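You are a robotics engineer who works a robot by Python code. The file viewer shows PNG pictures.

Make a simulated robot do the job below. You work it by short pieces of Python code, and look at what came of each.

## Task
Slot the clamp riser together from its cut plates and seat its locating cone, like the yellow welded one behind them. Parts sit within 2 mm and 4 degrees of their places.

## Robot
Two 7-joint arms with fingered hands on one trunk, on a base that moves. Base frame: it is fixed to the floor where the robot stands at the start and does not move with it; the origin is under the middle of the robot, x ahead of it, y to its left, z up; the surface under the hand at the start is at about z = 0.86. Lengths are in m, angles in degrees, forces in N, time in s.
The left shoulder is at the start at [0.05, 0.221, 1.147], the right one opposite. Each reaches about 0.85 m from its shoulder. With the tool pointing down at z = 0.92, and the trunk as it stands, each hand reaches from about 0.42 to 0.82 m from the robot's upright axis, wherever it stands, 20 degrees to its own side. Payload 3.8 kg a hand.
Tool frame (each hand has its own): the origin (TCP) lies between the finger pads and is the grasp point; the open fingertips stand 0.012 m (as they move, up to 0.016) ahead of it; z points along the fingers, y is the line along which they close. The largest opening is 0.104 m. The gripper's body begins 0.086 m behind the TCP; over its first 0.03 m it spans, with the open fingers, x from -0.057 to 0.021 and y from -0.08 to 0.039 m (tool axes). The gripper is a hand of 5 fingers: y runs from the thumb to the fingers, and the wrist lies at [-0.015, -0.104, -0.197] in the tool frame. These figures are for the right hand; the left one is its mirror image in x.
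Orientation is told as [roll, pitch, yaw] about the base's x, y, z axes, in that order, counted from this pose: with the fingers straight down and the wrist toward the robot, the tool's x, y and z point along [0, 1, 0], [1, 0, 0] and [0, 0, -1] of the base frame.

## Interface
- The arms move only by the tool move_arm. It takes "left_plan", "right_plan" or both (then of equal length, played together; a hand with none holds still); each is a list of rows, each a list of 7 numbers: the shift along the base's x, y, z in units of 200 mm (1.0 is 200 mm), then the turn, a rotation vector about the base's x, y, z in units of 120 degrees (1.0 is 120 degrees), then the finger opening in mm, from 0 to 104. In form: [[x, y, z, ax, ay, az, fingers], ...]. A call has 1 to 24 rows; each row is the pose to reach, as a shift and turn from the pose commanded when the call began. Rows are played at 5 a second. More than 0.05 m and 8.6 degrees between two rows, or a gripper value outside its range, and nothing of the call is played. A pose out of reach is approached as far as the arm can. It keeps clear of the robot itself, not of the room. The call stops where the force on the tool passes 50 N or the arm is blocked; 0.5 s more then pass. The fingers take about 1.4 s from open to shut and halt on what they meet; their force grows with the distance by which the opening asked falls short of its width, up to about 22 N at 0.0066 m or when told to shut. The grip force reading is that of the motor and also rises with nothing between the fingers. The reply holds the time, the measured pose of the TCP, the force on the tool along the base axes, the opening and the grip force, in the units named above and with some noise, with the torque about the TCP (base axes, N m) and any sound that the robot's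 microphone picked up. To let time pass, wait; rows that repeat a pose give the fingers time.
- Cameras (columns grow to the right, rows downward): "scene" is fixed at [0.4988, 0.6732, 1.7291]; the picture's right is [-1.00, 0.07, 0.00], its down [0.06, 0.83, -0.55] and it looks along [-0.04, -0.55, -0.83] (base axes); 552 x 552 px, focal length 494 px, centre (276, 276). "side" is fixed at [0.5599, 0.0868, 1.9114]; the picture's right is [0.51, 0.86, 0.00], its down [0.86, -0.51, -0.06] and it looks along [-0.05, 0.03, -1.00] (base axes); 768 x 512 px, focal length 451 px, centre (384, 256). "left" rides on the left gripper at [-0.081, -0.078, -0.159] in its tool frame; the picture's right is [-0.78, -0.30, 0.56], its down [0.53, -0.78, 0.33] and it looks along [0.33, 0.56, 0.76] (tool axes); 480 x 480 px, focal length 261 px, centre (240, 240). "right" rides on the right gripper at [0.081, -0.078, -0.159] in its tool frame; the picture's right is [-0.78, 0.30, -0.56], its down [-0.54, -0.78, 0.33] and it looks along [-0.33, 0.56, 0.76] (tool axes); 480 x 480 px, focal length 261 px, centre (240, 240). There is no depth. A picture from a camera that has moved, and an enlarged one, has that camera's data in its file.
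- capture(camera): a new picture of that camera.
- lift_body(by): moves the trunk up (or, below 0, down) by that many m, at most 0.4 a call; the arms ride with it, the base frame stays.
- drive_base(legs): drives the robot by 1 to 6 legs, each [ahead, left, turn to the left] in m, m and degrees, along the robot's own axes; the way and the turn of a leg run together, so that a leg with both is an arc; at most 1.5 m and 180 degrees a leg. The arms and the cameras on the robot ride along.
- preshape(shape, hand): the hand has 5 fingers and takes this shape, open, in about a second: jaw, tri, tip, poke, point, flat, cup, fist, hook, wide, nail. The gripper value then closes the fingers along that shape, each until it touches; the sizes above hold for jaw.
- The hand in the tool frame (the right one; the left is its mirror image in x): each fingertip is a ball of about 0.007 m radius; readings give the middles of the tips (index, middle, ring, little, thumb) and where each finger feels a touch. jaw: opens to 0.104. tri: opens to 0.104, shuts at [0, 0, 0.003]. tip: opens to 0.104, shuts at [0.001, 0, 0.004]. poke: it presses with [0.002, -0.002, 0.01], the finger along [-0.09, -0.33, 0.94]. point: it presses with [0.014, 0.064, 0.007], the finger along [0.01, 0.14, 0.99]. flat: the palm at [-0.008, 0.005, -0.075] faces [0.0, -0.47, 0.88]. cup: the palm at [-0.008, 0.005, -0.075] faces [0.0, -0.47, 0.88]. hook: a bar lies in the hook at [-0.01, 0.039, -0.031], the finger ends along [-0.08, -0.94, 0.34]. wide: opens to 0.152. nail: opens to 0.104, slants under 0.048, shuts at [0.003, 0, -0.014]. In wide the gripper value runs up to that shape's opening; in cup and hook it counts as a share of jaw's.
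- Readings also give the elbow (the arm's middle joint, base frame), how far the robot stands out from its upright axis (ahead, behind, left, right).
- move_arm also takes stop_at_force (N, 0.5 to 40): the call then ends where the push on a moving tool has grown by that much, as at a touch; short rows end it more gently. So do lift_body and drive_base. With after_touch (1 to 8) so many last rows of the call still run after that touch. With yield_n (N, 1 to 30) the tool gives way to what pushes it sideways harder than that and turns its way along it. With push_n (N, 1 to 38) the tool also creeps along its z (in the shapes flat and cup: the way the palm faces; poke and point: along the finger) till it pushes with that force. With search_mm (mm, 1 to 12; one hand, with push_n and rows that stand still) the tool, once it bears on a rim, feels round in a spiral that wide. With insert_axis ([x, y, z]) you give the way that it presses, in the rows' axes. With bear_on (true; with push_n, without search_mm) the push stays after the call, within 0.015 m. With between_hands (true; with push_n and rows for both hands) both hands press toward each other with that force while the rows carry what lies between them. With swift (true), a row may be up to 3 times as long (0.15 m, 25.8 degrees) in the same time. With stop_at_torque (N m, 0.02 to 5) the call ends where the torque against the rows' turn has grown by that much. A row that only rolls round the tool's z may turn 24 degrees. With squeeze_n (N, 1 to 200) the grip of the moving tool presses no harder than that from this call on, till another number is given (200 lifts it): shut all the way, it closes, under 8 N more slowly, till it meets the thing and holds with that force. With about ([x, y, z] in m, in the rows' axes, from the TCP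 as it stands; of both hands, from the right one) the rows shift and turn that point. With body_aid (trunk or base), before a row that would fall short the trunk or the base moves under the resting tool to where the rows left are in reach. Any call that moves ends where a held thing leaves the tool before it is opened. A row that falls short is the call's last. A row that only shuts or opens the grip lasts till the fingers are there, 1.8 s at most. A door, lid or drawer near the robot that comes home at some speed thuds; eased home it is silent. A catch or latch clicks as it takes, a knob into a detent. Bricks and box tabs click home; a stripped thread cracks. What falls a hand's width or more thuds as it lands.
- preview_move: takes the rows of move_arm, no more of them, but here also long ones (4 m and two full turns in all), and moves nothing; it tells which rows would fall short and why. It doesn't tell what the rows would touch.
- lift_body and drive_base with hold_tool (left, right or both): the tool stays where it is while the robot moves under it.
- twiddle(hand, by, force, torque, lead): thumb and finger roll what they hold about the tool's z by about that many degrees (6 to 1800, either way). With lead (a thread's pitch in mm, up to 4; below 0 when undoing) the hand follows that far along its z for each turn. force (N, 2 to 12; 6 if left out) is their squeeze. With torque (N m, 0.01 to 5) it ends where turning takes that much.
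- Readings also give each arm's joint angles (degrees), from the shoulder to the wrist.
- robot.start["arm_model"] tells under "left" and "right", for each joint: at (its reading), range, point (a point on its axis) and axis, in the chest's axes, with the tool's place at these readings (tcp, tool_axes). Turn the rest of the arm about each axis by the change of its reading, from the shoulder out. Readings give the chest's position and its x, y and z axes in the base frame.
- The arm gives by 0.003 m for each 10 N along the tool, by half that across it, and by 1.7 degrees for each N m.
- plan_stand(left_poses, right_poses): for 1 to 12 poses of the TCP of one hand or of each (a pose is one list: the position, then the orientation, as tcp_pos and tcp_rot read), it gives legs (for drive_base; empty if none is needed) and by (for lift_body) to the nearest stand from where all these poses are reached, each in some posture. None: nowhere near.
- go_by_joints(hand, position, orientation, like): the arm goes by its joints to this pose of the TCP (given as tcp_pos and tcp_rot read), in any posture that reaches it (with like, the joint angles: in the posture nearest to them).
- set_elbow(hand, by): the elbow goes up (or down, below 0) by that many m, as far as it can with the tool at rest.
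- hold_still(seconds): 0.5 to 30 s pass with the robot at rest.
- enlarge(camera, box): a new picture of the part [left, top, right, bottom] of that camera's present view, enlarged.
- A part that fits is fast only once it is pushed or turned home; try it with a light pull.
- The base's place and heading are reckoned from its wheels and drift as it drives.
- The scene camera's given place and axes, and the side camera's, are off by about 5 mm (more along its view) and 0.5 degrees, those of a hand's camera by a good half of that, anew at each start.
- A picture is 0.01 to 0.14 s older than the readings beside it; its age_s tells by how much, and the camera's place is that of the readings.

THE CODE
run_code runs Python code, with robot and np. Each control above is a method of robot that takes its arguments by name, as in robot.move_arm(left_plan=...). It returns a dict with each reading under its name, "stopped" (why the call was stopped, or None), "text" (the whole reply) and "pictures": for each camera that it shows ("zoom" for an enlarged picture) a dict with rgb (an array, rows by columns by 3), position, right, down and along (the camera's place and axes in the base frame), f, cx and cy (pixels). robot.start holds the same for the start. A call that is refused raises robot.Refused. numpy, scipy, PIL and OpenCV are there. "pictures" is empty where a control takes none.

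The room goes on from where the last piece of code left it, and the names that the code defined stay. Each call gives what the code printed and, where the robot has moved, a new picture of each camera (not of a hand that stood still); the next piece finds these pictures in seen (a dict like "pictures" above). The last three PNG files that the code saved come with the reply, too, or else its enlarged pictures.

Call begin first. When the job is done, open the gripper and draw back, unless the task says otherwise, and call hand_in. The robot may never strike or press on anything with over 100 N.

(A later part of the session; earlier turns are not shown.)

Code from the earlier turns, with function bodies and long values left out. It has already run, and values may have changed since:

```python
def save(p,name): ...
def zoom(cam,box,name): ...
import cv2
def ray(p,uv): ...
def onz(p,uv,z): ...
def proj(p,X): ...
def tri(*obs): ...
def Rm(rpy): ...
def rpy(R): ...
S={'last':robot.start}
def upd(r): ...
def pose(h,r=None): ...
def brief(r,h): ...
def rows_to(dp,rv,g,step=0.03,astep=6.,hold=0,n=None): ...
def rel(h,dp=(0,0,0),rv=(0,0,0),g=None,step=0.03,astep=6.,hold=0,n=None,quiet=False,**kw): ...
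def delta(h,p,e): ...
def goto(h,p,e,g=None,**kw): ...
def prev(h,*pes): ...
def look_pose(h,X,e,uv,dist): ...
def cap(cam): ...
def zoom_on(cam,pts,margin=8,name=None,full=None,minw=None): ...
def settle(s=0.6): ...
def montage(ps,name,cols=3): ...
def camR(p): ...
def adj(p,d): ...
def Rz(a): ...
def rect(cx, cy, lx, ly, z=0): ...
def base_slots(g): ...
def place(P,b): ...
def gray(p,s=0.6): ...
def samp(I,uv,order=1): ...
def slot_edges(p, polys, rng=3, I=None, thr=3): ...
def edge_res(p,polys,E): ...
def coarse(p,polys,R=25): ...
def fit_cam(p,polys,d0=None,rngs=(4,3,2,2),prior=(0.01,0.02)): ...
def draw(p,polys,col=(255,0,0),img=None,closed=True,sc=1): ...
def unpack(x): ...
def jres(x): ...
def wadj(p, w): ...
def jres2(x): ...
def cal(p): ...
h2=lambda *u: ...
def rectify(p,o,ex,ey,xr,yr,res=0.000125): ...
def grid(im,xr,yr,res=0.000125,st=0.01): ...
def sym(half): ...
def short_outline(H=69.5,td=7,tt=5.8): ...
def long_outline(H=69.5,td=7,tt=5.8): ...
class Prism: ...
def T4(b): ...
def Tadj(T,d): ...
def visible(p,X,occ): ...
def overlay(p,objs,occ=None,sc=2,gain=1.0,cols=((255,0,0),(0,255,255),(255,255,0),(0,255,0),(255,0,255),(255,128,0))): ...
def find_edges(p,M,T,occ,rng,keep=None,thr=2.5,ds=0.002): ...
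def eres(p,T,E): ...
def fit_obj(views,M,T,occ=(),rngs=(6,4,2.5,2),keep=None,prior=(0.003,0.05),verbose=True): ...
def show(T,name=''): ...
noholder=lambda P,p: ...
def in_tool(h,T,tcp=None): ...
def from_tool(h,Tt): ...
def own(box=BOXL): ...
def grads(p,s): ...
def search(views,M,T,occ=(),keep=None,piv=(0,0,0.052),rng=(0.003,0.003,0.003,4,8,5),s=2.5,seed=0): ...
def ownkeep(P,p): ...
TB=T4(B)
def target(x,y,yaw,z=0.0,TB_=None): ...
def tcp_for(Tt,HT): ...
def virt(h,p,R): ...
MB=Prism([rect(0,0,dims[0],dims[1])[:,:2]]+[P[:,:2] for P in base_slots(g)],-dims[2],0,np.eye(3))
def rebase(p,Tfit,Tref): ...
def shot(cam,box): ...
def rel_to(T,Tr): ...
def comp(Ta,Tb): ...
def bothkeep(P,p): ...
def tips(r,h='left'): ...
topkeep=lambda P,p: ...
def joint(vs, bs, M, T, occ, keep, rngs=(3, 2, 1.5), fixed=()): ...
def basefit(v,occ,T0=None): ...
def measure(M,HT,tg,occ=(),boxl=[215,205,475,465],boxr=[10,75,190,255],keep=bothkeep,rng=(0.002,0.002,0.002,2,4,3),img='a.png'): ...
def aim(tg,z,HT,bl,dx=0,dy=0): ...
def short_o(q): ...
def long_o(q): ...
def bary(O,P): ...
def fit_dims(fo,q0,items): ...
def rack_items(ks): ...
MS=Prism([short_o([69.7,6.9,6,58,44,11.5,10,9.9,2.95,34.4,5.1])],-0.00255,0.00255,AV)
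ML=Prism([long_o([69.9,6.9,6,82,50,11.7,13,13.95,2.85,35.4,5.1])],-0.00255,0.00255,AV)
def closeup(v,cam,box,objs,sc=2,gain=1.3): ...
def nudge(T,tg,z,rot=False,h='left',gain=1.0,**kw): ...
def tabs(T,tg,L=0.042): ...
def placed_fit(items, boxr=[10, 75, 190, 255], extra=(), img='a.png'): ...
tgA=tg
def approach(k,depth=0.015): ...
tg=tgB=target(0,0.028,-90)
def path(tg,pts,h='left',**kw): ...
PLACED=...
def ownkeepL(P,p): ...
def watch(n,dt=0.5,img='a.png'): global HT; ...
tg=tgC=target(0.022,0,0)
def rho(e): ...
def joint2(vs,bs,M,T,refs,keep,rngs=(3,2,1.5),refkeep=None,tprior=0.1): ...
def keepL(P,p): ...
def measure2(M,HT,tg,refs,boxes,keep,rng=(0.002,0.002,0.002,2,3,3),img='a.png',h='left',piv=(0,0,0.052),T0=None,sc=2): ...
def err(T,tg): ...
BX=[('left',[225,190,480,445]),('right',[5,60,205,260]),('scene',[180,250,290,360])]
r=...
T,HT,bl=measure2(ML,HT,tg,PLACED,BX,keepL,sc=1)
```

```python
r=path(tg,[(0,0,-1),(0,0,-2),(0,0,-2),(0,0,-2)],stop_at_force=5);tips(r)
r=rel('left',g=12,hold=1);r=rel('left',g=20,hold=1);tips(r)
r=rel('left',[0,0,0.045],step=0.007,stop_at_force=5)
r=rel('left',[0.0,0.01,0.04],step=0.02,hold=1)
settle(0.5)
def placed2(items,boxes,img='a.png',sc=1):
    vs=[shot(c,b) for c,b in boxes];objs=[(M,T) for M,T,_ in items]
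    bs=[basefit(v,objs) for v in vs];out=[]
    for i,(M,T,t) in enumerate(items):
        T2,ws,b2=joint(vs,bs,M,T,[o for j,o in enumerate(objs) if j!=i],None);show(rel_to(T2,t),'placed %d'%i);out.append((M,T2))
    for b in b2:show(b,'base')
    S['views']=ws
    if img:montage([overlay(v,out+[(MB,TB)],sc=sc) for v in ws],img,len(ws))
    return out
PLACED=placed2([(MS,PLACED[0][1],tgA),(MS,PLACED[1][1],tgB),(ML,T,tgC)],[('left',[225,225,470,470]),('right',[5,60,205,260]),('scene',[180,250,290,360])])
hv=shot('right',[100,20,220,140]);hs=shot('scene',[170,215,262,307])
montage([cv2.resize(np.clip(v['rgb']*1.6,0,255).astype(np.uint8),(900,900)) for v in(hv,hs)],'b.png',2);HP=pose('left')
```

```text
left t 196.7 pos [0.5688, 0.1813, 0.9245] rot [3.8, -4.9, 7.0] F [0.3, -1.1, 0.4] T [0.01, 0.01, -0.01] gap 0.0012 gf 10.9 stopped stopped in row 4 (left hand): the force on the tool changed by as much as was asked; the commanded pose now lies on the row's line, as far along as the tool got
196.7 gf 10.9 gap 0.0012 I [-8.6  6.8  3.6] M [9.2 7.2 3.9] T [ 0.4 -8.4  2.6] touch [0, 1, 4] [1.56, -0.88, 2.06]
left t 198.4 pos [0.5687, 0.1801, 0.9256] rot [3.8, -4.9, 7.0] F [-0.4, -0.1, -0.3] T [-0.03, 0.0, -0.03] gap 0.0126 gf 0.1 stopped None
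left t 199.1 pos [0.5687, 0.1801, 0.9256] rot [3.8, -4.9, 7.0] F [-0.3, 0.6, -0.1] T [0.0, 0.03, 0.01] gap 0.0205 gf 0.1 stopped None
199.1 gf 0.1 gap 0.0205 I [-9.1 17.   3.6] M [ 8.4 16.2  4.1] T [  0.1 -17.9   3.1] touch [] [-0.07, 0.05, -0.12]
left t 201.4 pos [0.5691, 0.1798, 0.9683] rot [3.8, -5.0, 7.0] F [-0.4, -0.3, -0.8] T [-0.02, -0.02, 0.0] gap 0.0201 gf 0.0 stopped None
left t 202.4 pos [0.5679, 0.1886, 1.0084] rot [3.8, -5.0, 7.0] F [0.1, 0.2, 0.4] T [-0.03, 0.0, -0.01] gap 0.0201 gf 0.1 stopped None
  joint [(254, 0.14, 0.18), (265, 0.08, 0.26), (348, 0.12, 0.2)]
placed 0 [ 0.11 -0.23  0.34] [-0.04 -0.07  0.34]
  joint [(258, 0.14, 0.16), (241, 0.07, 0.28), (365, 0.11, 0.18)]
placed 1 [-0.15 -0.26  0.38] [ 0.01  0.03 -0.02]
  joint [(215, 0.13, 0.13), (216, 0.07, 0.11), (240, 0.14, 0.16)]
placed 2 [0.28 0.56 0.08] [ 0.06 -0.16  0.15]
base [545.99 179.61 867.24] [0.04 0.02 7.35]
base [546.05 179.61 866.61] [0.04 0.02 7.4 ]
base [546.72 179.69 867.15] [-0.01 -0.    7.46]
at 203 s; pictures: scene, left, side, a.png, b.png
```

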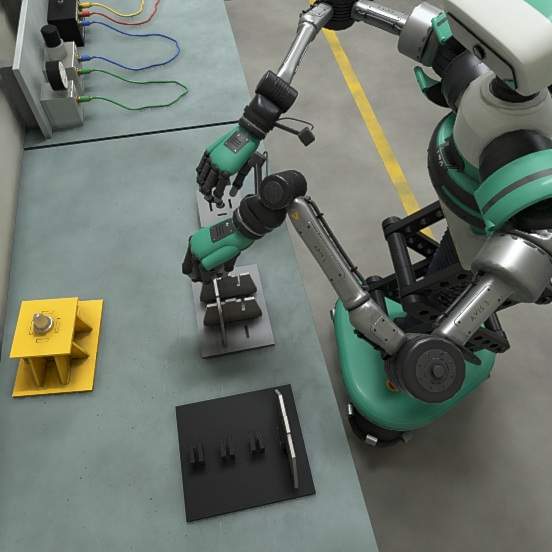

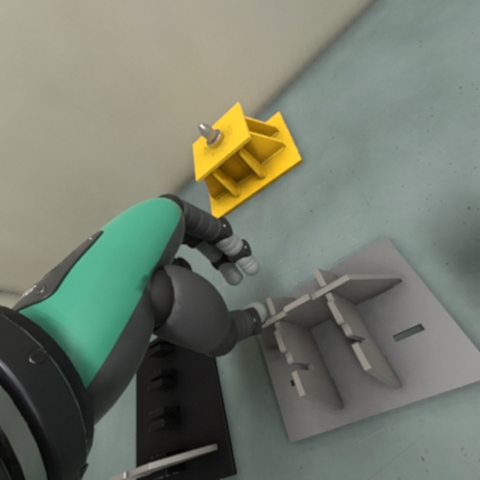

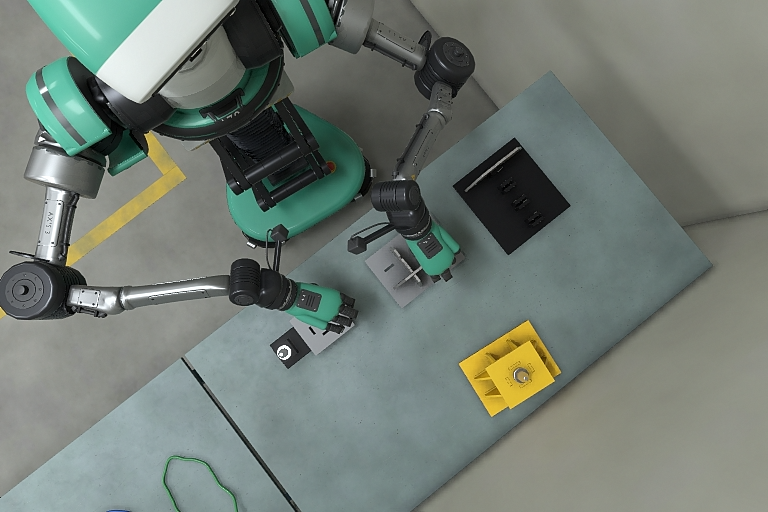

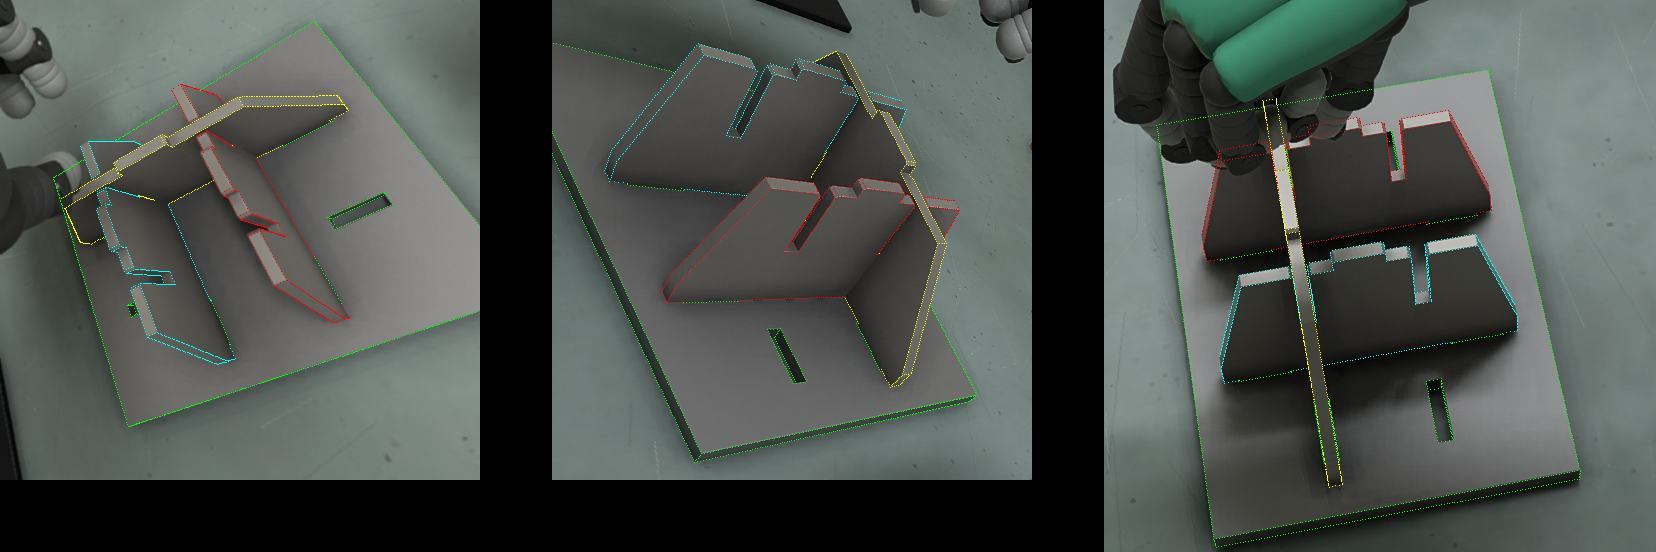

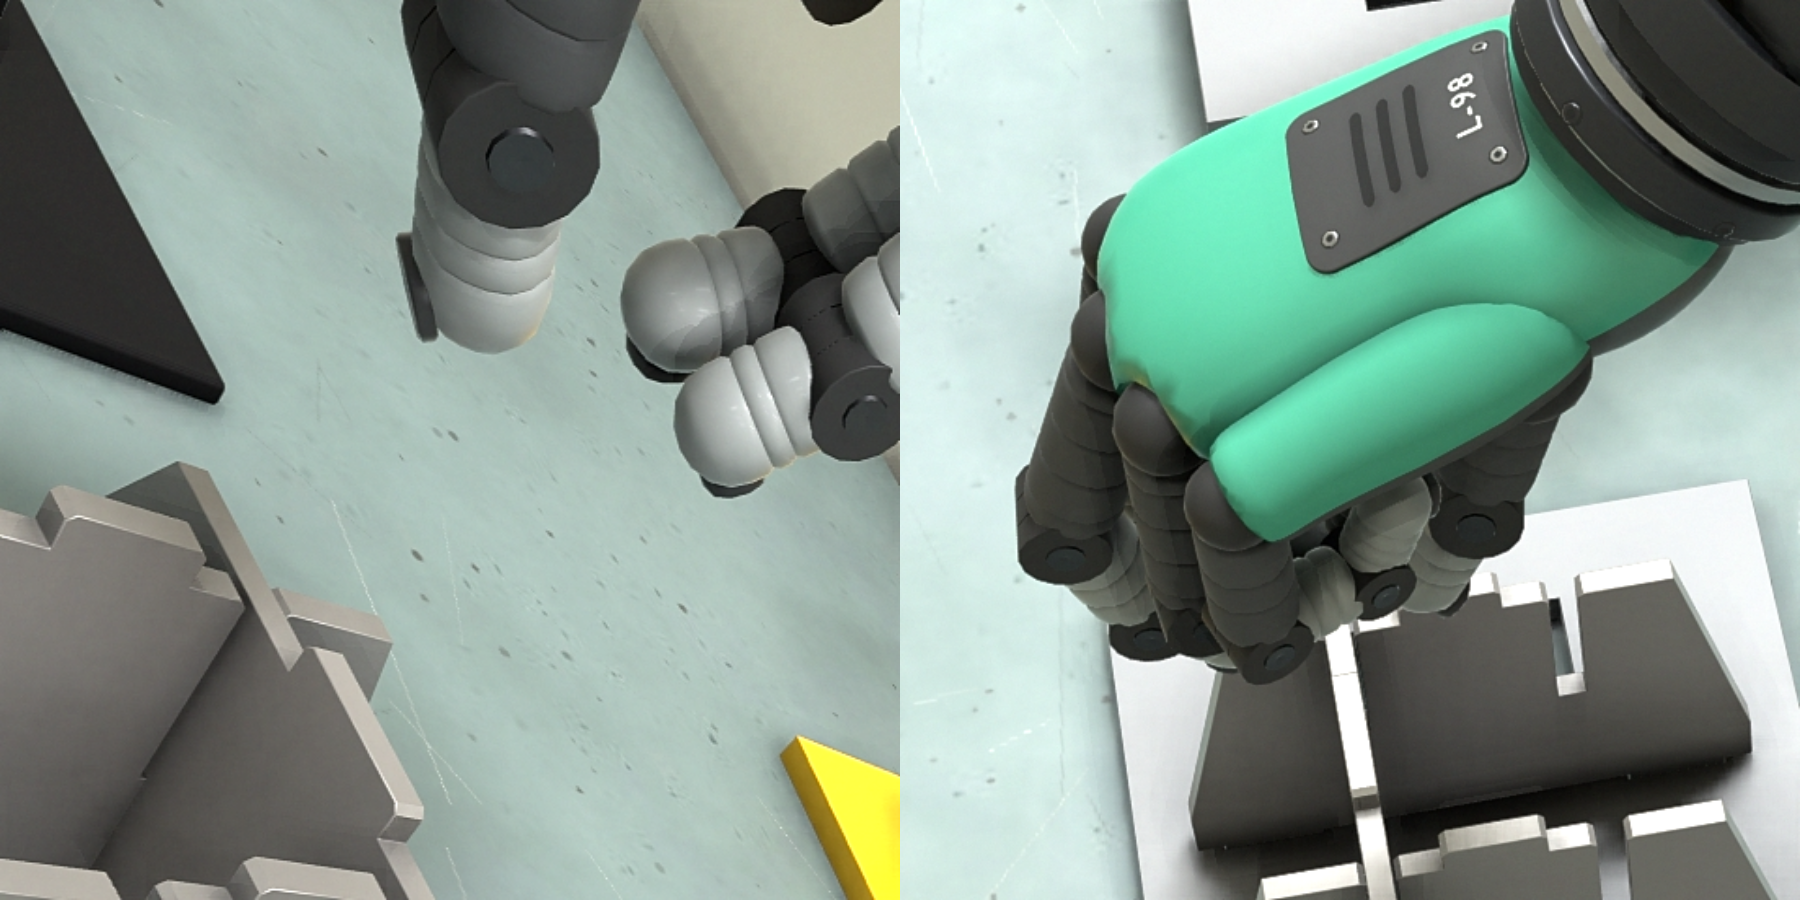

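```python
p0,R0_=HP
for uv,xx in [((300,635),0.036),((379,658),0.049),((166,558),0.018),((247,638),0.017)]:
    o,d=ray(hs,np.array(uv)*552/900);o=R0_.T@(o-p0);d=R0_.T@d;print(uv,(o+d*(xx-o[0])/d[0])*1000)
CUR=1
HT=approach(1,0.012)
```

```text
(300, 635) [ 36.      24.9387 -30.4707]
(379, 658) [ 49.      13.0289 -38.6827]
(166, 558) [ 18.      45.4176 -32.5432]
(247, 638) [17.     32.9568 -6.7412]
left t 205.8 pos [0.4625, 0.4455, 1.0004] rot [0.1, -0.1, 7.6] F [-0.6, 0.1, -1.1] T [0.04, -0.03, 0.01] gap 0.0247 gf 0.0 stopped None
left t 206.9 pos [0.4578, 0.4428, 0.9638] rot [-0.4, -0.1, 7.1] F [-0.1, -0.2, -0.8] T [0.01, 0.06, 0.02] gap 0.0247 gf 0.0 stopped None
left t 208.9 pos [0.4594, 0.4447, 0.9311] rot [0.0, -0.1, 7.0] F [0.8, -0.2, 0.1] T [-0.01, -0.01, -0.01] gap 0.0247 gf 0.1 stopped None
  fit [(190, 0.09)]
 [460.28 443.63 871.42] [-0.22 -0.11  7.21]
rel tool [  0.64  -1.16 -59.78] [-0.22 -0.01  0.21]
at 209 s; pictures: scene, left, side, a.png
```

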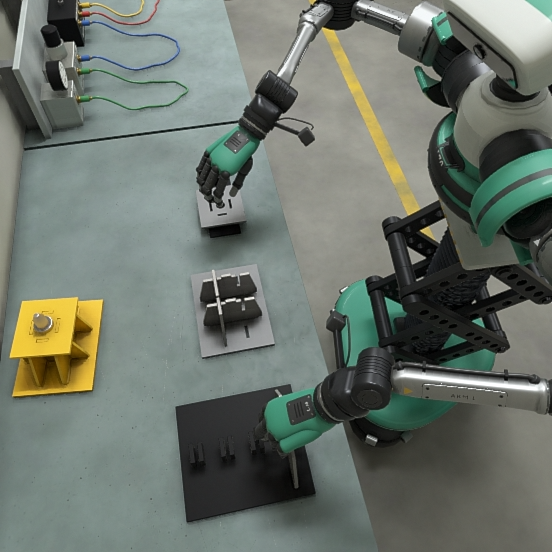

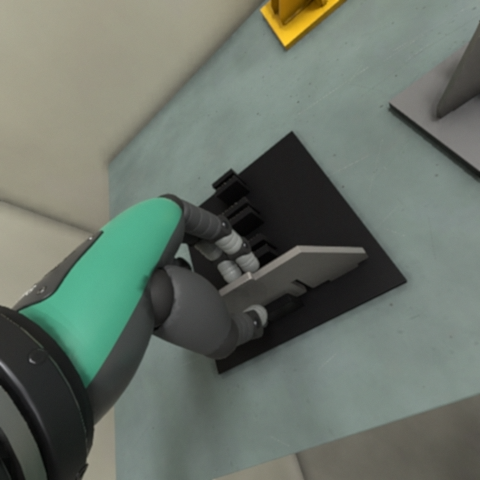

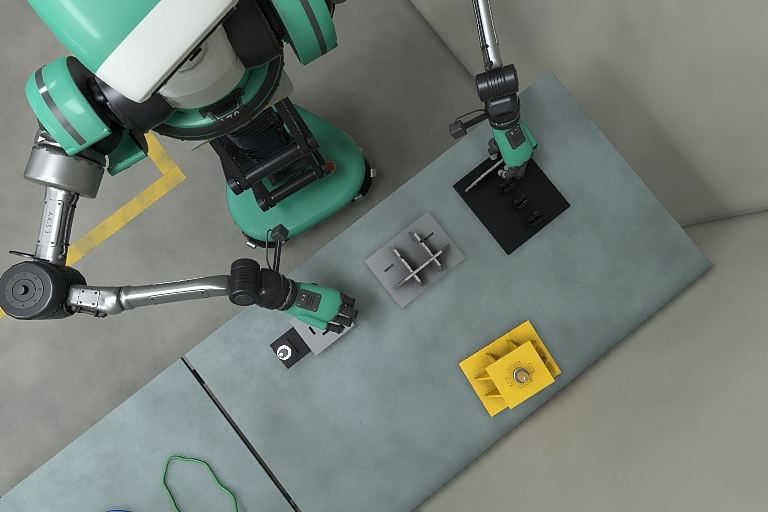

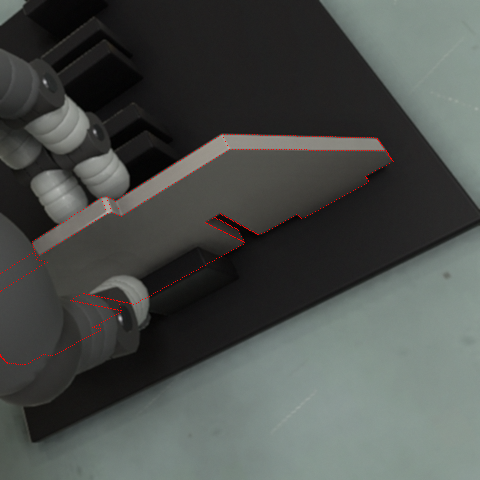

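```python
r=rel('left',g=10,hold=0)
r=rel('left',g=0,hold=4,squeeze_n=10.5);tips(r)
r=settle(1.0);tips(r)
r=rel('left',[0,0,0.012],step=0.003,hold=2,stop_at_force=12);tips(r)
watch(1)
r=rel('left',[0,0,0.022],step=0.004,hold=1,stop_at_force=8);tips(r)
watch(2)
```

```text
left t 210.7 pos [0.4594, 0.4447, 0.9312] rot [0.0, -0.1, 7.0] F [1.0, 0.2, -0.7] T [-0.01, 0.0, 0.01] gap 0.0081 gf 0.0 stopped None
left t 212.6 pos [0.4599, 0.4447, 0.9309] rot [0.0, -0.1, 7.0] F [0.1, 0.7, 0.0] T [0.0, -0.05, 0.06] gap 0.0003 gf 10.4 stopped None
212.6 gf 10.4 gap 0.0003 I [-8.6  7.   5.6] M [7.7 7.6 4. ] T [ 0.  -8.   3.2] touch [0, 1, 4] [0.04, -0.3, 0.02]
213.6 gf 10.2 gap 0.0003 I [-8.6  7.   5.6] M [7.7 7.6 4. ] T [ 0.  -8.   3.2] touch [0, 1, 4] [0.26, 0.05, -0.15]
left t 215.0 pos [0.4611, 0.4439, 0.9439] rot [0.1, -0.1, 7.0] F [0.8, -0.3, -3.1] T [0.0, 0.0, -0.02] gap 0.0003 gf 10.6 stopped None
215.0 gf 10.6 gap 0.0003 I [-8.6  7.   5.6] M [7.7 7.6 4. ] T [-1.6 -8.8  2.6] touch [0, 1, 4] [0.22, 0.12, -3.75]
215.5 gf 10.8 gap 0.0003 I [-8.6  7.   5.6] M [7.7 7.6 4. ] T [-1.6 -8.8  2.6] touch [0, 1, 4] [0.12, 0.18, -3.71]
      in hand [ -2.09  -1.36 -58.89] [0.33 0.89 0.01]
left t 217.1 pos [0.4602, 0.4431, 0.9655] rot [0.0, -0.1, 7.0] F [0.4, 0.4, -3.2] T [-0.02, -0.01, 0.02] gap 0.0003 gf 10.7 stopped None
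217.1 gf 10.7 gap 0.0003 I [-8.6  7.   5.6] M [7.7 7.6 4. ] T [-1.6 -8.8  2.6] touch [0, 1, 4] None
217.6 gf 10.5 gap 0.0003 I [-8.6  7.   5.6] M [7.7 7.6 4. ] T [-1.6 -8.8  2.6] touch [0, 1, 4] [-0.12, -0.09, -3.53]
      in hand [ -3.22  -0.96 -59.56] [ 0.42  1.91 -0.17]
218.2 gf 10.8 gap 0.0003 I [-8.6  7.   5.6] M [7.7 7.6 4. ] T [-1.6 -8.8  2.6] touch [0, 1, 4] [-0.28, -0.34, -3.81]
      in hand [ -3.17  -1.04 -59.6 ] [ 0.35  1.87 -0.18]
at 218 s; pictures: scene, left, side, a.png
```

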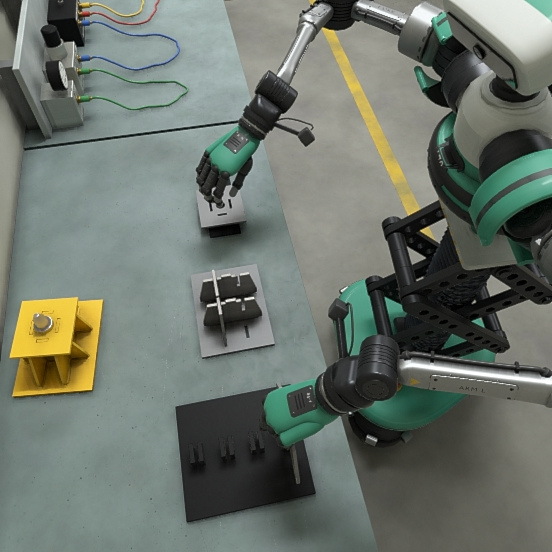

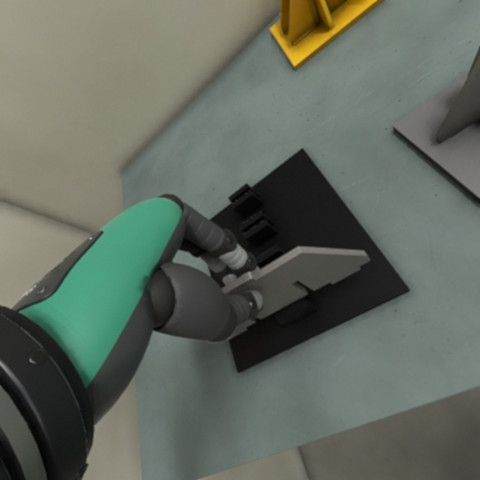

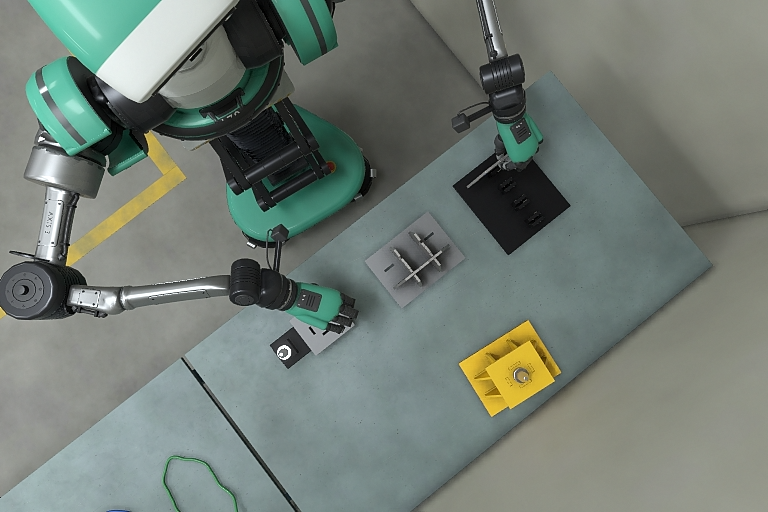

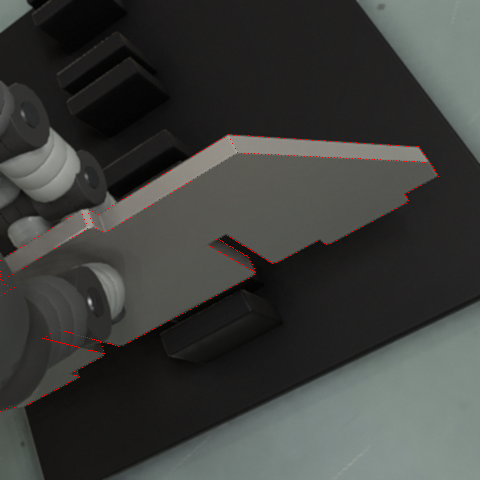

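```python
tg=tgD=target(-0.022,0,0)
print(S['views'][1]['position'])
r=rel('left',[0,0,0.08],step=0.012)
p,R=aim(tg,0.115,HT,TB);print(p,rpy(R))
r=goto('left',p,R,step=0.018,astep=5,hold=0);tips(r)
p,R=aim(tg,0.084,HT,TB)
r=goto('left',p,R,step=0.008,hold=2);tips(r)
r=settle(0.5);tips(r)
BX=[('left',[215,170,450,405]),('right',[5,15,225,235]),('scene',[180,250,290,360])]
T,HT,bl=measure2(ML,HT,tg,PLACED,BX,keepL,rng=(0.003,0.003,0.003,3,4,5),sc=1)
```

```text
[ 0.3981 -0.0235  1.1051]
left t 220.0 pos [0.4608, 0.4428, 1.0444] rot [0.2, 0.2, 6.9] F [0.4, -0.6, -3.4] T [0.04, -0.03, 0.02] gap 0.0003 gf 10.8 stopped None
[0.5259 0.1777 1.0407] [-0.3554 -1.869   7.6187]
left t 223.8 pos [0.5254, 0.1806, 1.0433] rot [-0.1, -1.8, 7.5] F [0.3, 0.3, -3.9] T [0.02, 0.0, 0.01] gap 0.0003 gf 10.8 stopped None
223.8 gf 10.8 gap 0.0003 I [-8.6  7.   5.6] M [7.7 7.6 4. ] T [-0.1 -8.1  3.1] touch [0, 1, 4] None
left t 225.3 pos [0.5255, 0.1774, 1.0077] rot [-0.2, -1.8, 7.4] F [-0.1, -0.2, -2.3] T [0.01, -0.02, 0.0] gap 0.0003 gf 11.0 stopped None
225.3 gf 11.0 gap 0.0003 I [-8.6  7.   5.6] M [7.7 7.6 4. ] T [-0.1 -8.1  3.1] touch [0, 1, 4] [0.42, -0.14, -3.85]
225.8 gf 10.5 gap 0.0003 I [-8.6  7.   5.6] M [7.7 7.6 4. ] T [-0.1 -8.1  3.1] touch [0, 1, 4] [-0.05, 0.27, -3.54]
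  joint [(228, 0.13, 0.14), (285, 0.18, 0.16), (138, 0.16, 0.17)]
base(left) [546.58 178.44 867.08] [-0.01 -0.    7.36]
base(right) [546.16 179.69 866.43] [0.04 0.02 7.4 ]
base(scene) [546.74 179.65 867.12] [-0.01 -0.02  7.45]
PART-TARGET [ 0.6  -0.81 81.49] [ 0.08  0.25 -0.34]
in hand [ -2.15  -2.46 -59.11] [ 0.25  2.05 -0.48]
at 226 s; pictures: scene, left, side, a.png
```

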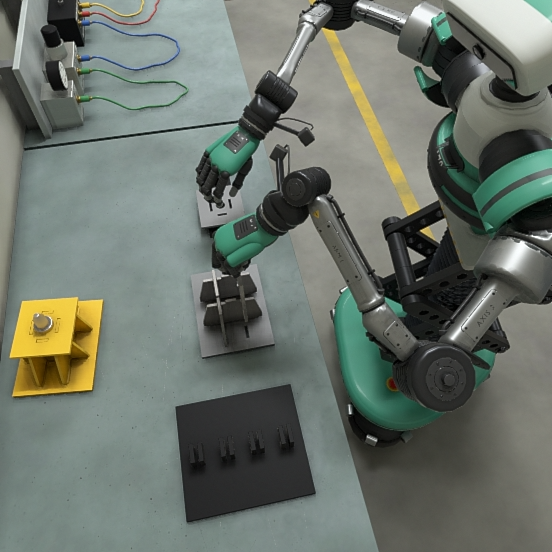

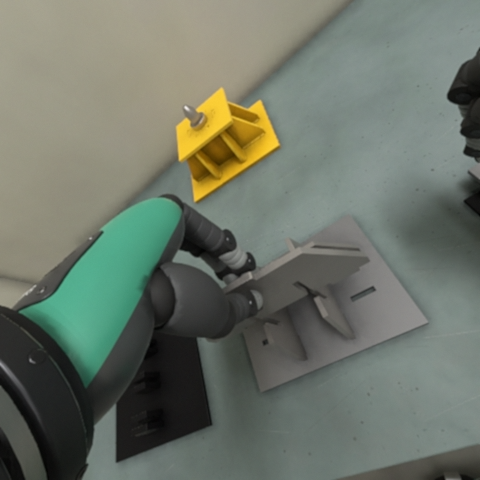

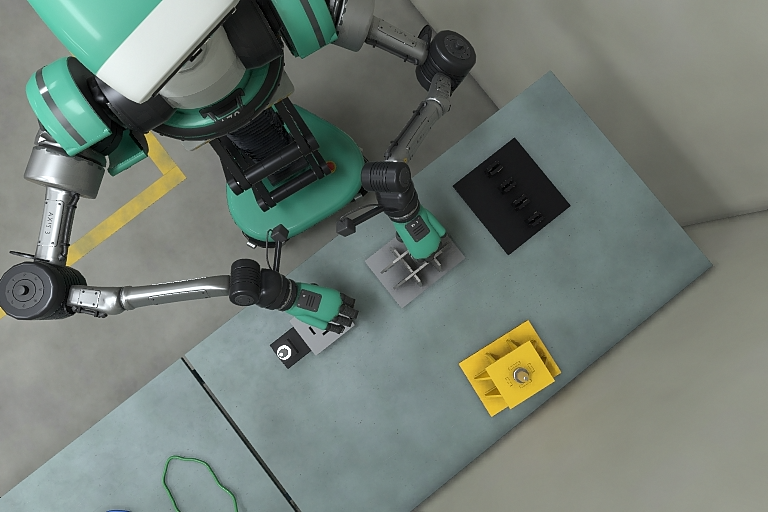

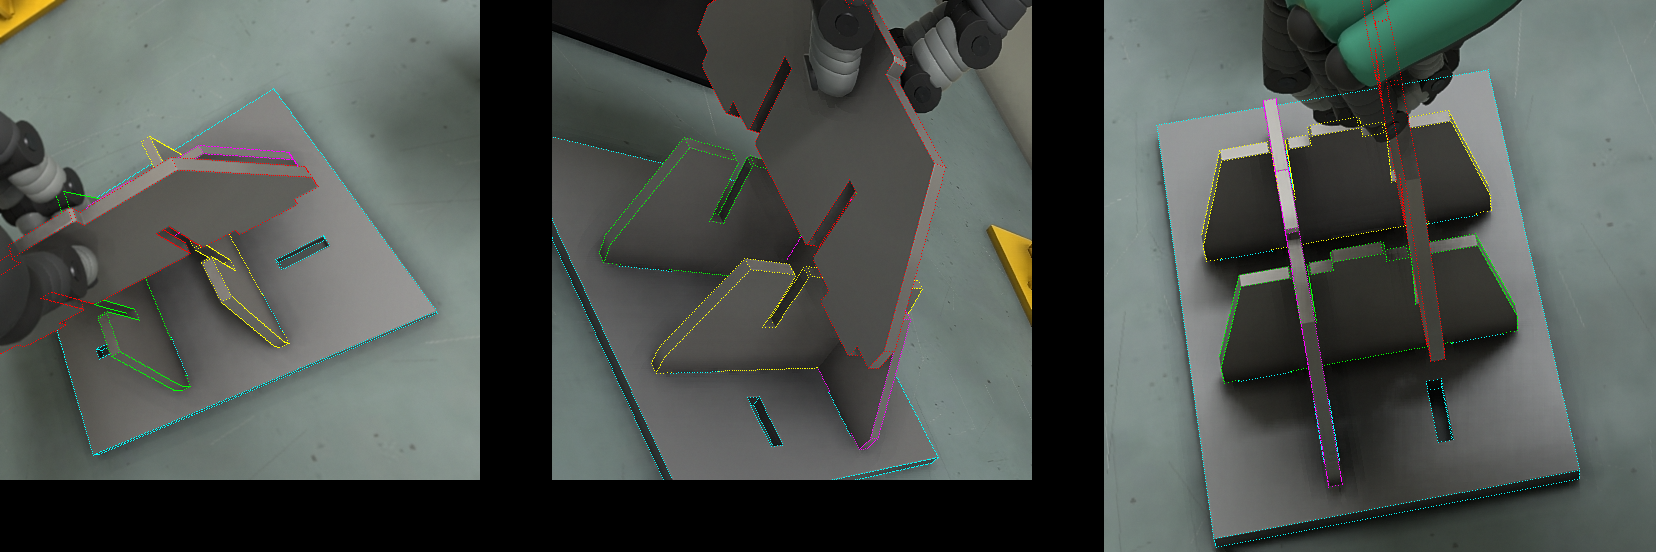

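```python
for i in range(4):
    r=nudge(T,tg,0.0728,rot=False if abs(err(T,tg)[1][2])<0.6 else 'yaw',gain=0.8,n=3,hold=2);tips(r)
    T,HT,bl=measure2(ML,HT,tg,PLACED,BX,keepL,sc=1)
    t,e=err(T,tg)
    if abs(t[1])<0.6 and abs(e[2])<1.0 and abs(t[0])<1.0:
        r=path(tg,[(-t[0]*.6,-t[1]*.6,z) for z in(-1.5,-3,-4.5,-6,-8,-10,-10)],stop_at_force=4);tips(r)
        T,HT,bl=measure2(ML,HT,tg,PLACED,BX,keepL,sc=1)
        break
```

```text
nudge [-0.5611  0.5786 -8.6893] [0. 0. 0.]
left t 227.1 pos [0.5253, 0.1761, 0.9978] rot [-0.2, -1.8, 7.5] F [0.4, 0.5, -3.8] T [0.01, -0.02, 0.02] gap 0.0003 gf 10.5 stopped None
227.1 gf 10.5 gap 0.0003 I [-9.1  7.2  3.7] M [10.2  7.3  3.8] T [-0.1 -8.1  3.1] touch [0, 1, 4] [-0.07, 0.22, -3.72]
  joint [(227, 0.15, 0.16), (296, 0.18, 0.18), (131, 0.15, 0.38)]
base(left) [546.93 178.97 867.66] [0.02 0.   7.45]
base(right) [546.21 179.73 866.42] [0.05 0.03 7.36]
base(scene) [546.74 179.68 867.17] [-0.01 -0.02  7.46]
PART-TARGET [-0.25 -1.17 71.94] [-0.47  0.55  0.88]
in hand [ -2.25  -0.96 -58.16] [-0.22  2.35  0.83]
nudge [0.0914 0.949  0.8566] [ 0.      0.     -0.8807]
left t 228.2 pos [0.5247, 0.1768, 1.0] rot [-0.7, -1.8, 7.1] F [0.0, -0.4, -3.6] T [0.03, -0.01, -0.01] gap 0.0003 gf 10.1 stopped None
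228.2 gf 10.1 gap 0.0003 I [-9.1  7.2  3.7] M [9.7 7.8 4.9] T [-0.1 -8.1  3.1] touch [0, 1, 4] [-0.47, 0.07, -3.28]
  joint [(232, 0.14, 0.13), (300, 0.17, 0.14), (139, 0.16, 0.17)]
base(left) [546.34 179.61 867.09] [0.03 0.01 7.39]
base(right) [546.1  179.68 866.51] [0.05 0.03 7.43]
base(scene) [546.75 179.63 867.09] [-0.01 -0.01  7.45]
PART-TARGET [-0.16 -2.32 73.25] [-1.67  1.16 -0.3 ]
in hand [ -2.19  -1.64 -59.64] [-0.94  2.97  0.03]
nudge [-0.1131  1.8585 -0.4499] [0. 0. 0.]
left t 229.3 pos [0.5251, 0.1786, 0.9996] rot [-0.7, -1.8, 7.1] F [0.3, 0.2, -4.5] T [0.02, 0.01, 0.04] gap 0.0003 gf 10.8 stopped None
229.3 gf 10.8 gap 0.0003 I [-9.1  7.2  3.7] M [9.7 7.8 4.9] T [-0.1 -8.1  3.1] touch [0, 1, 4] [-0.26, -0.17, -3.38]
  joint [(230, 0.13, 0.11), (301, 0.17, 0.13), (144, 0.16, 0.18)]
base(left) [546.18 178.24 866.76] [-0.    0.05  7.47]
base(right) [546.17 179.71 866.44] [0.05 0.02 7.4 ]
base(scene) [546.74 179.64 867.11] [-0.01 -0.02  7.45]
PART-TARGET [ 0.15 -0.41 72.65] [-1.58  1.15 -0.25]
in hand [ -2.8   -2.77 -60.15] [-0.88  3.    0.16]
left t 230.9 pos [0.5249, 0.1806, 0.9901] rot [-0.7, -1.8, 7.1] F [1.1, 0.2, -3.9] T [0.0, -0.02, -0.01] gap 0.0003 gf 10.9 stopped None
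230.9 gf 10.9 gap 0.0003 I [-9.1  7.2  3.7] M [8.9 6.2 4.5] T [-0.1 -8.1  3.1] touch [0, 1, 4] None
  joint [(231, 0.15, 0.12), (287, 0.18, 0.13), (144, 0.16, 0.32)]
base(left) [547.32 178.27 865.99] [-0.08 -0.05  7.35]
base(right) [546.16 179.64 866.48] [0.06 0.04 7.4 ]
base(scene) [546.73 179.67 867.15] [-0.01 -0.02  7.45]
PART-TARGET [-0.    0.48 63.6 ] [-1.59  1.56 -0.33]
in hand [ -2.    -3.87 -60.55] [-0.97  3.31 -0.04]
at 231 s; pictures: scene, left, side, a.png
```

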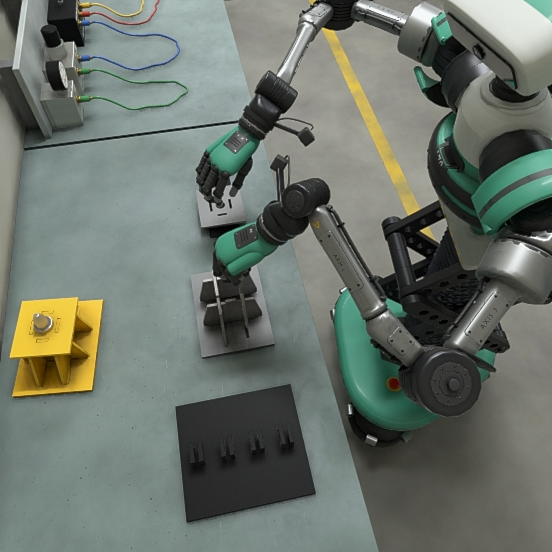

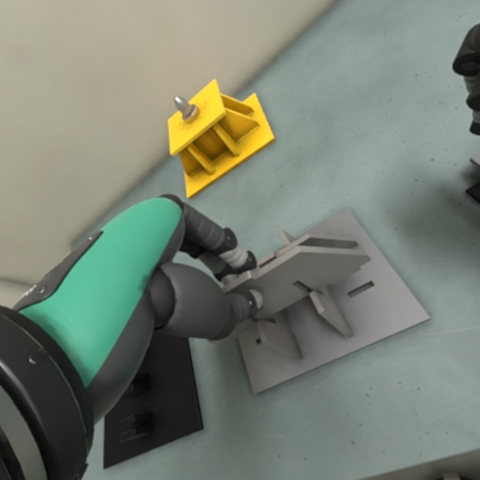

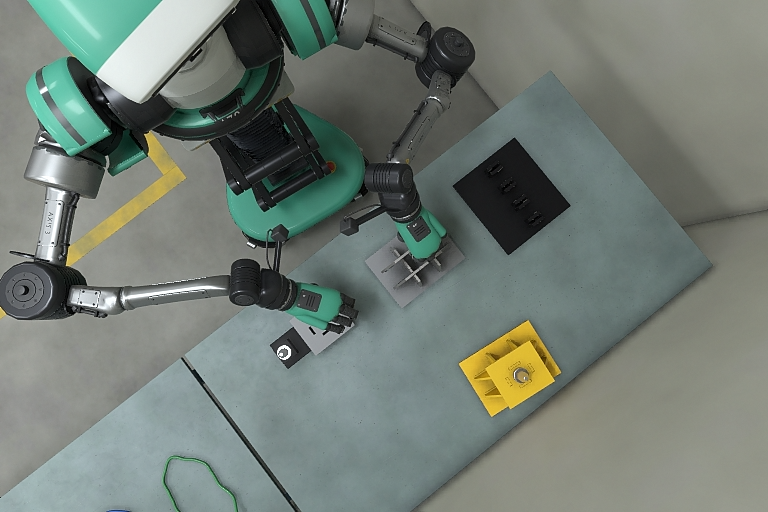

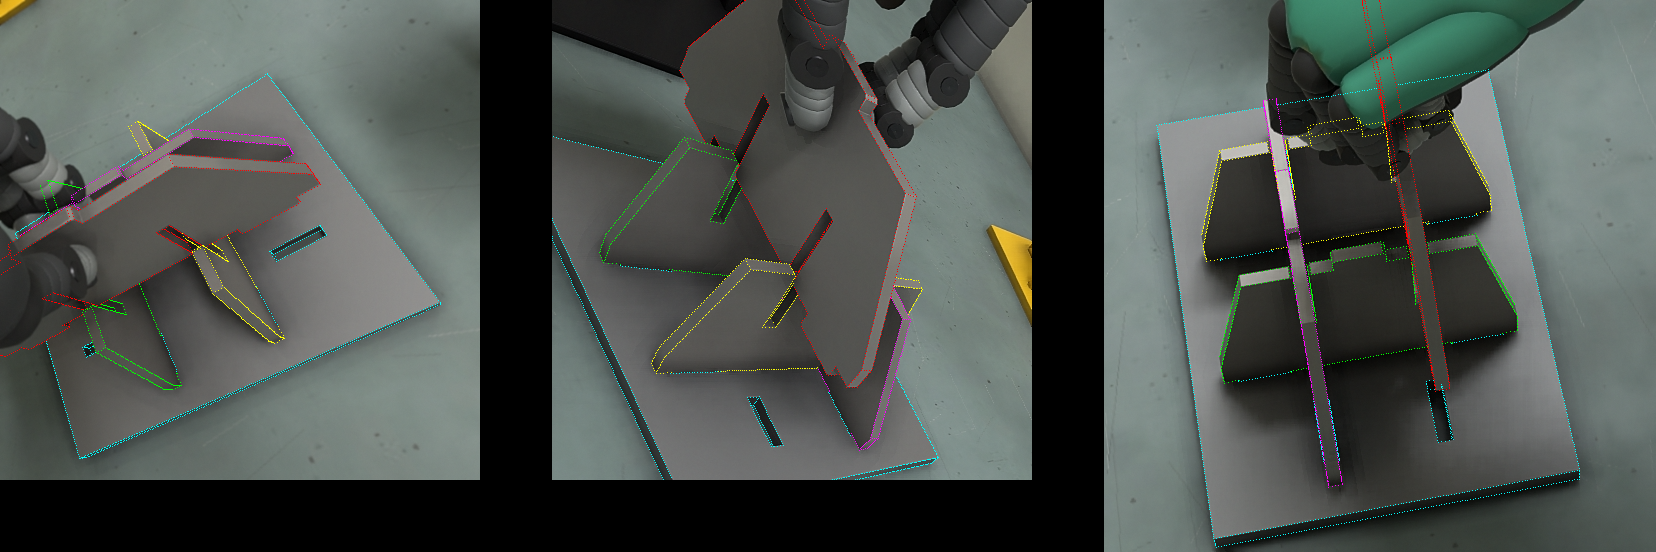

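```python
r=nudge(T,tg,0.058,rot=True,gain=0.85,n=4,hold=1,stop_at_force=4);tips(r)
T,HT,bl=measure2(ML,HT,tg,PLACED,BX,keepL,img=None)
r=nudge(T,tg,0.0385,rot=False,gain=0.85,n=8,hold=2,stop_at_force=4);tips(r)
BX=[('left',[210,170,460,420]),('right',[5,50,215,260]),('scene',[180,250,290,360])]
T,HT,bl=measure2(ML,HT,tg,PLACED,BX,keepL,sc=1)
```

```text
nudge [-1.3883 -2.2827 -5.5176] [ 1.777  -1.3493  0.306 ]
left t 232.1 pos [0.5245, 0.1783, 0.986] rot [0.9, -3.3, 7.0] F [-0.5, 0.2, -3.3] T [0.0, 0.0, 0.0] gap 0.0003 gf 10.1 stopped None
232.1 gf 10.1 gap 0.0003 I [-9.1  7.2  3.7] M [8.9 6.2 4.5] T [-0.1 -8.1  3.1] touch [0, 1, 4] None
  joint [(219, 0.14, 0.14), (266, 0.17, 0.13), (119, 0.16, 0.25)]
base(left) [546.36 178.34 867.14] [0.02 0.03 7.44]
base(right) [546.2  179.59 866.45] [0.06 0.03 7.37]
base(scene) [546.73 179.71 867.2 ] [-0.01 -0.02  7.45]
PART-TARGET [-0.42  0.77 58.12] [-0.05 -0.17 -0.09]
in hand [ -4.2   -2.99 -60.54] [-0.91  3.16  0.3 ]
nudge [  0.441   -0.6004 -19.6231] [0. 0. 0.]
left t 234.3 pos [0.5236, 0.1762, 0.964] rot [0.9, -3.3, 7.0] F [0.4, -0.1, -4.9] T [0.0, 0.0, -0.02] gap 0.0003 gf 10.8 stopped None
234.3 gf 10.8 gap 0.0003 I [-9.1  7.2  3.7] M [8.9 6.2 4.5] T [-0.1 -8.1  3.1] touch [0, 1, 4] [0.29, 0.45, -3.72]
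  joint [(188, 0.16, 0.14), (203, 0.15, 0.13), (142, 0.17, 0.24)]
base(left) [546.32 180.25 867.92] [0.05 0.01 7.42]
base(right) [546.13 179.68 866.5 ] [0.11 0.02 7.45]
base(scene) [546.72 179.76 867.27] [-0.   -0.03  7.45]
PART-TARGET [-1.06 -0.52 37.08] [ 0.32 -0.09 -0.89]
in hand [ -3.4  -0.4 -58.9] [-0.55  3.22 -0.52]
at 234 s; pictures: scene, left, side, a.png
```

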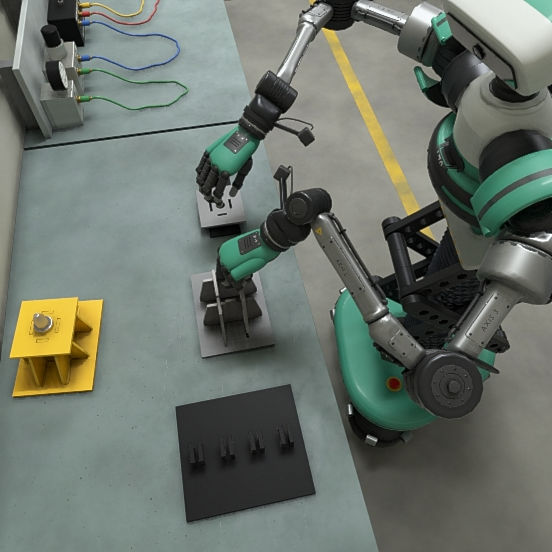

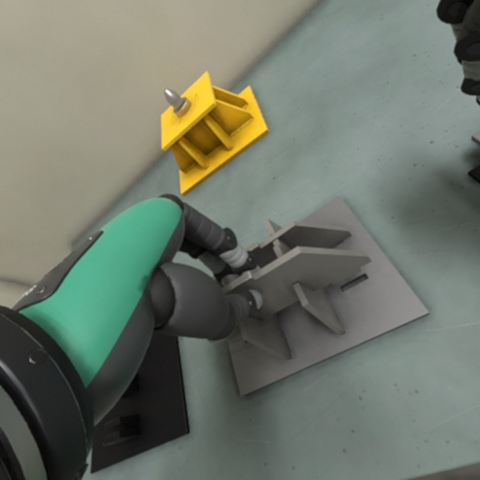

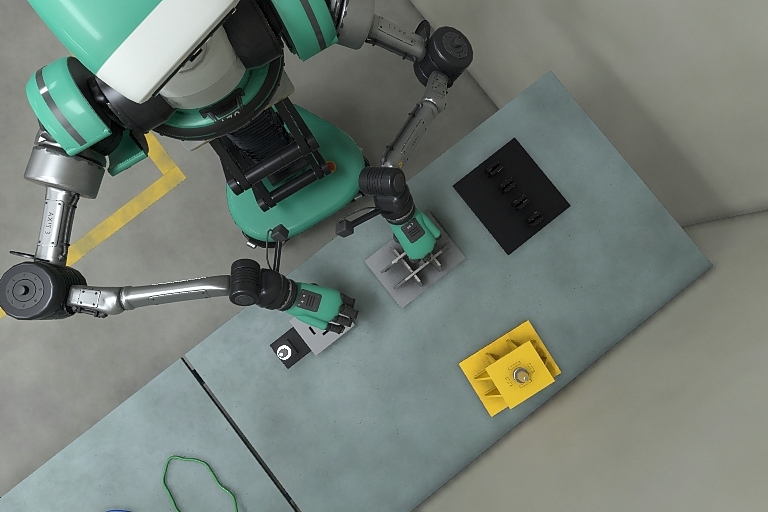

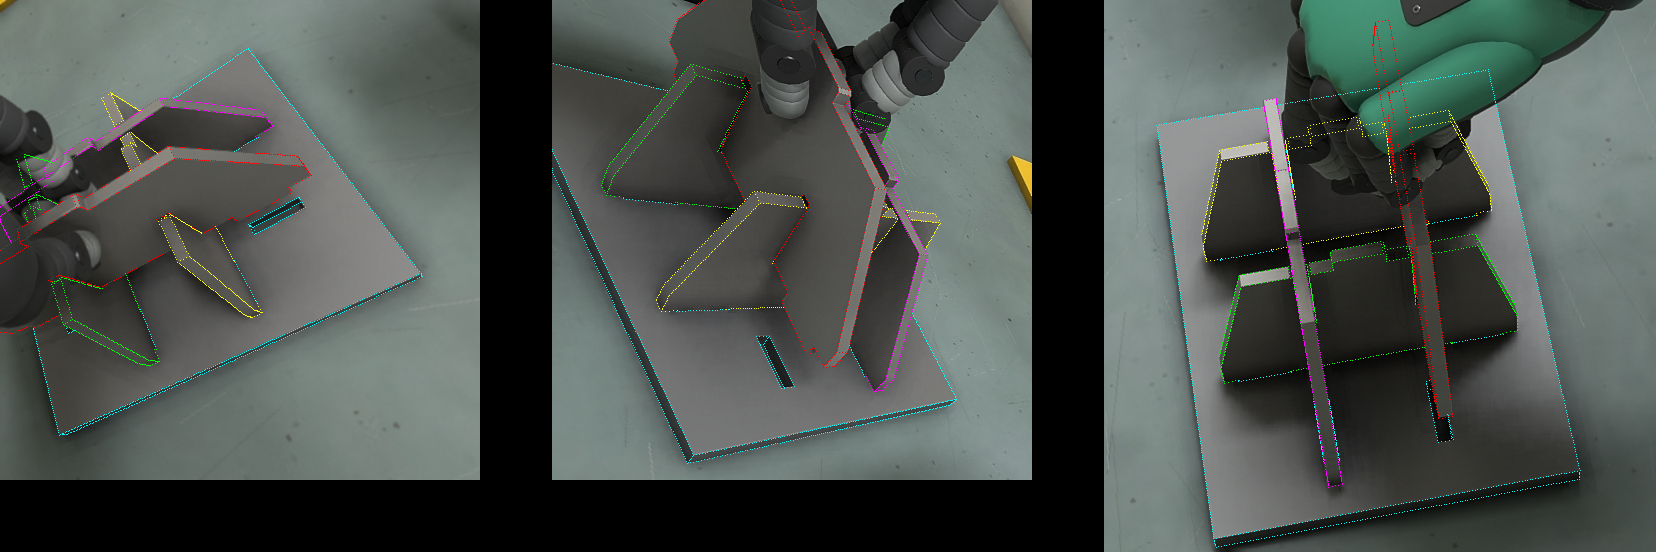

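```python
r=path(tg,[(0.75,0.5,0,0.7),(0.75,0.5,0,0.7)]+[(0.75,0.5,z,0.7) for z in(-1.5,-3,-4.5,-6,-8,-10,-10,-10)],stop_at_force=4);tips(r)
T,HT,bl=measure2(ML,HT,tg,PLACED,BX,keepL,sc=1)
```

```text
left t 236.5 pos [0.5243, 0.1772, 0.9543] rot [0.8, -3.8, 8.0] F [-0.1, -0.2, -4.2] T [-0.02, 0.0, -0.01] gap 0.0003 gf 10.5 stopped None
236.5 gf 10.5 gap 0.0003 I [-8.7  6.2  5.1] M [8.7 7.2 3.3] T [-0.1 -8.1  3.1] touch [0, 1, 4] [-0.46, -0.08, -3.4]
  joint [(185, 0.16, 0.13), (203, 0.15, 0.14), (134, 0.16, 0.21)]
base(left) [546.47 178.16 867.22] [ 0.01 -0.01  7.48]
base(right) [546.13 179.63 866.55] [0.04 0.02 7.42]
base(scene) [546.72 179.69 867.12] [-0.01 -0.03  7.44]
PART-TARGET [-0.31  0.22 27.69] [ 0.87 -0.24 -0.16]
in hand [ -4.16  -2.54 -59.21] [ 0.03  3.54 -0.73]
at 237 s; pictures: scene, left, side, a.png
```

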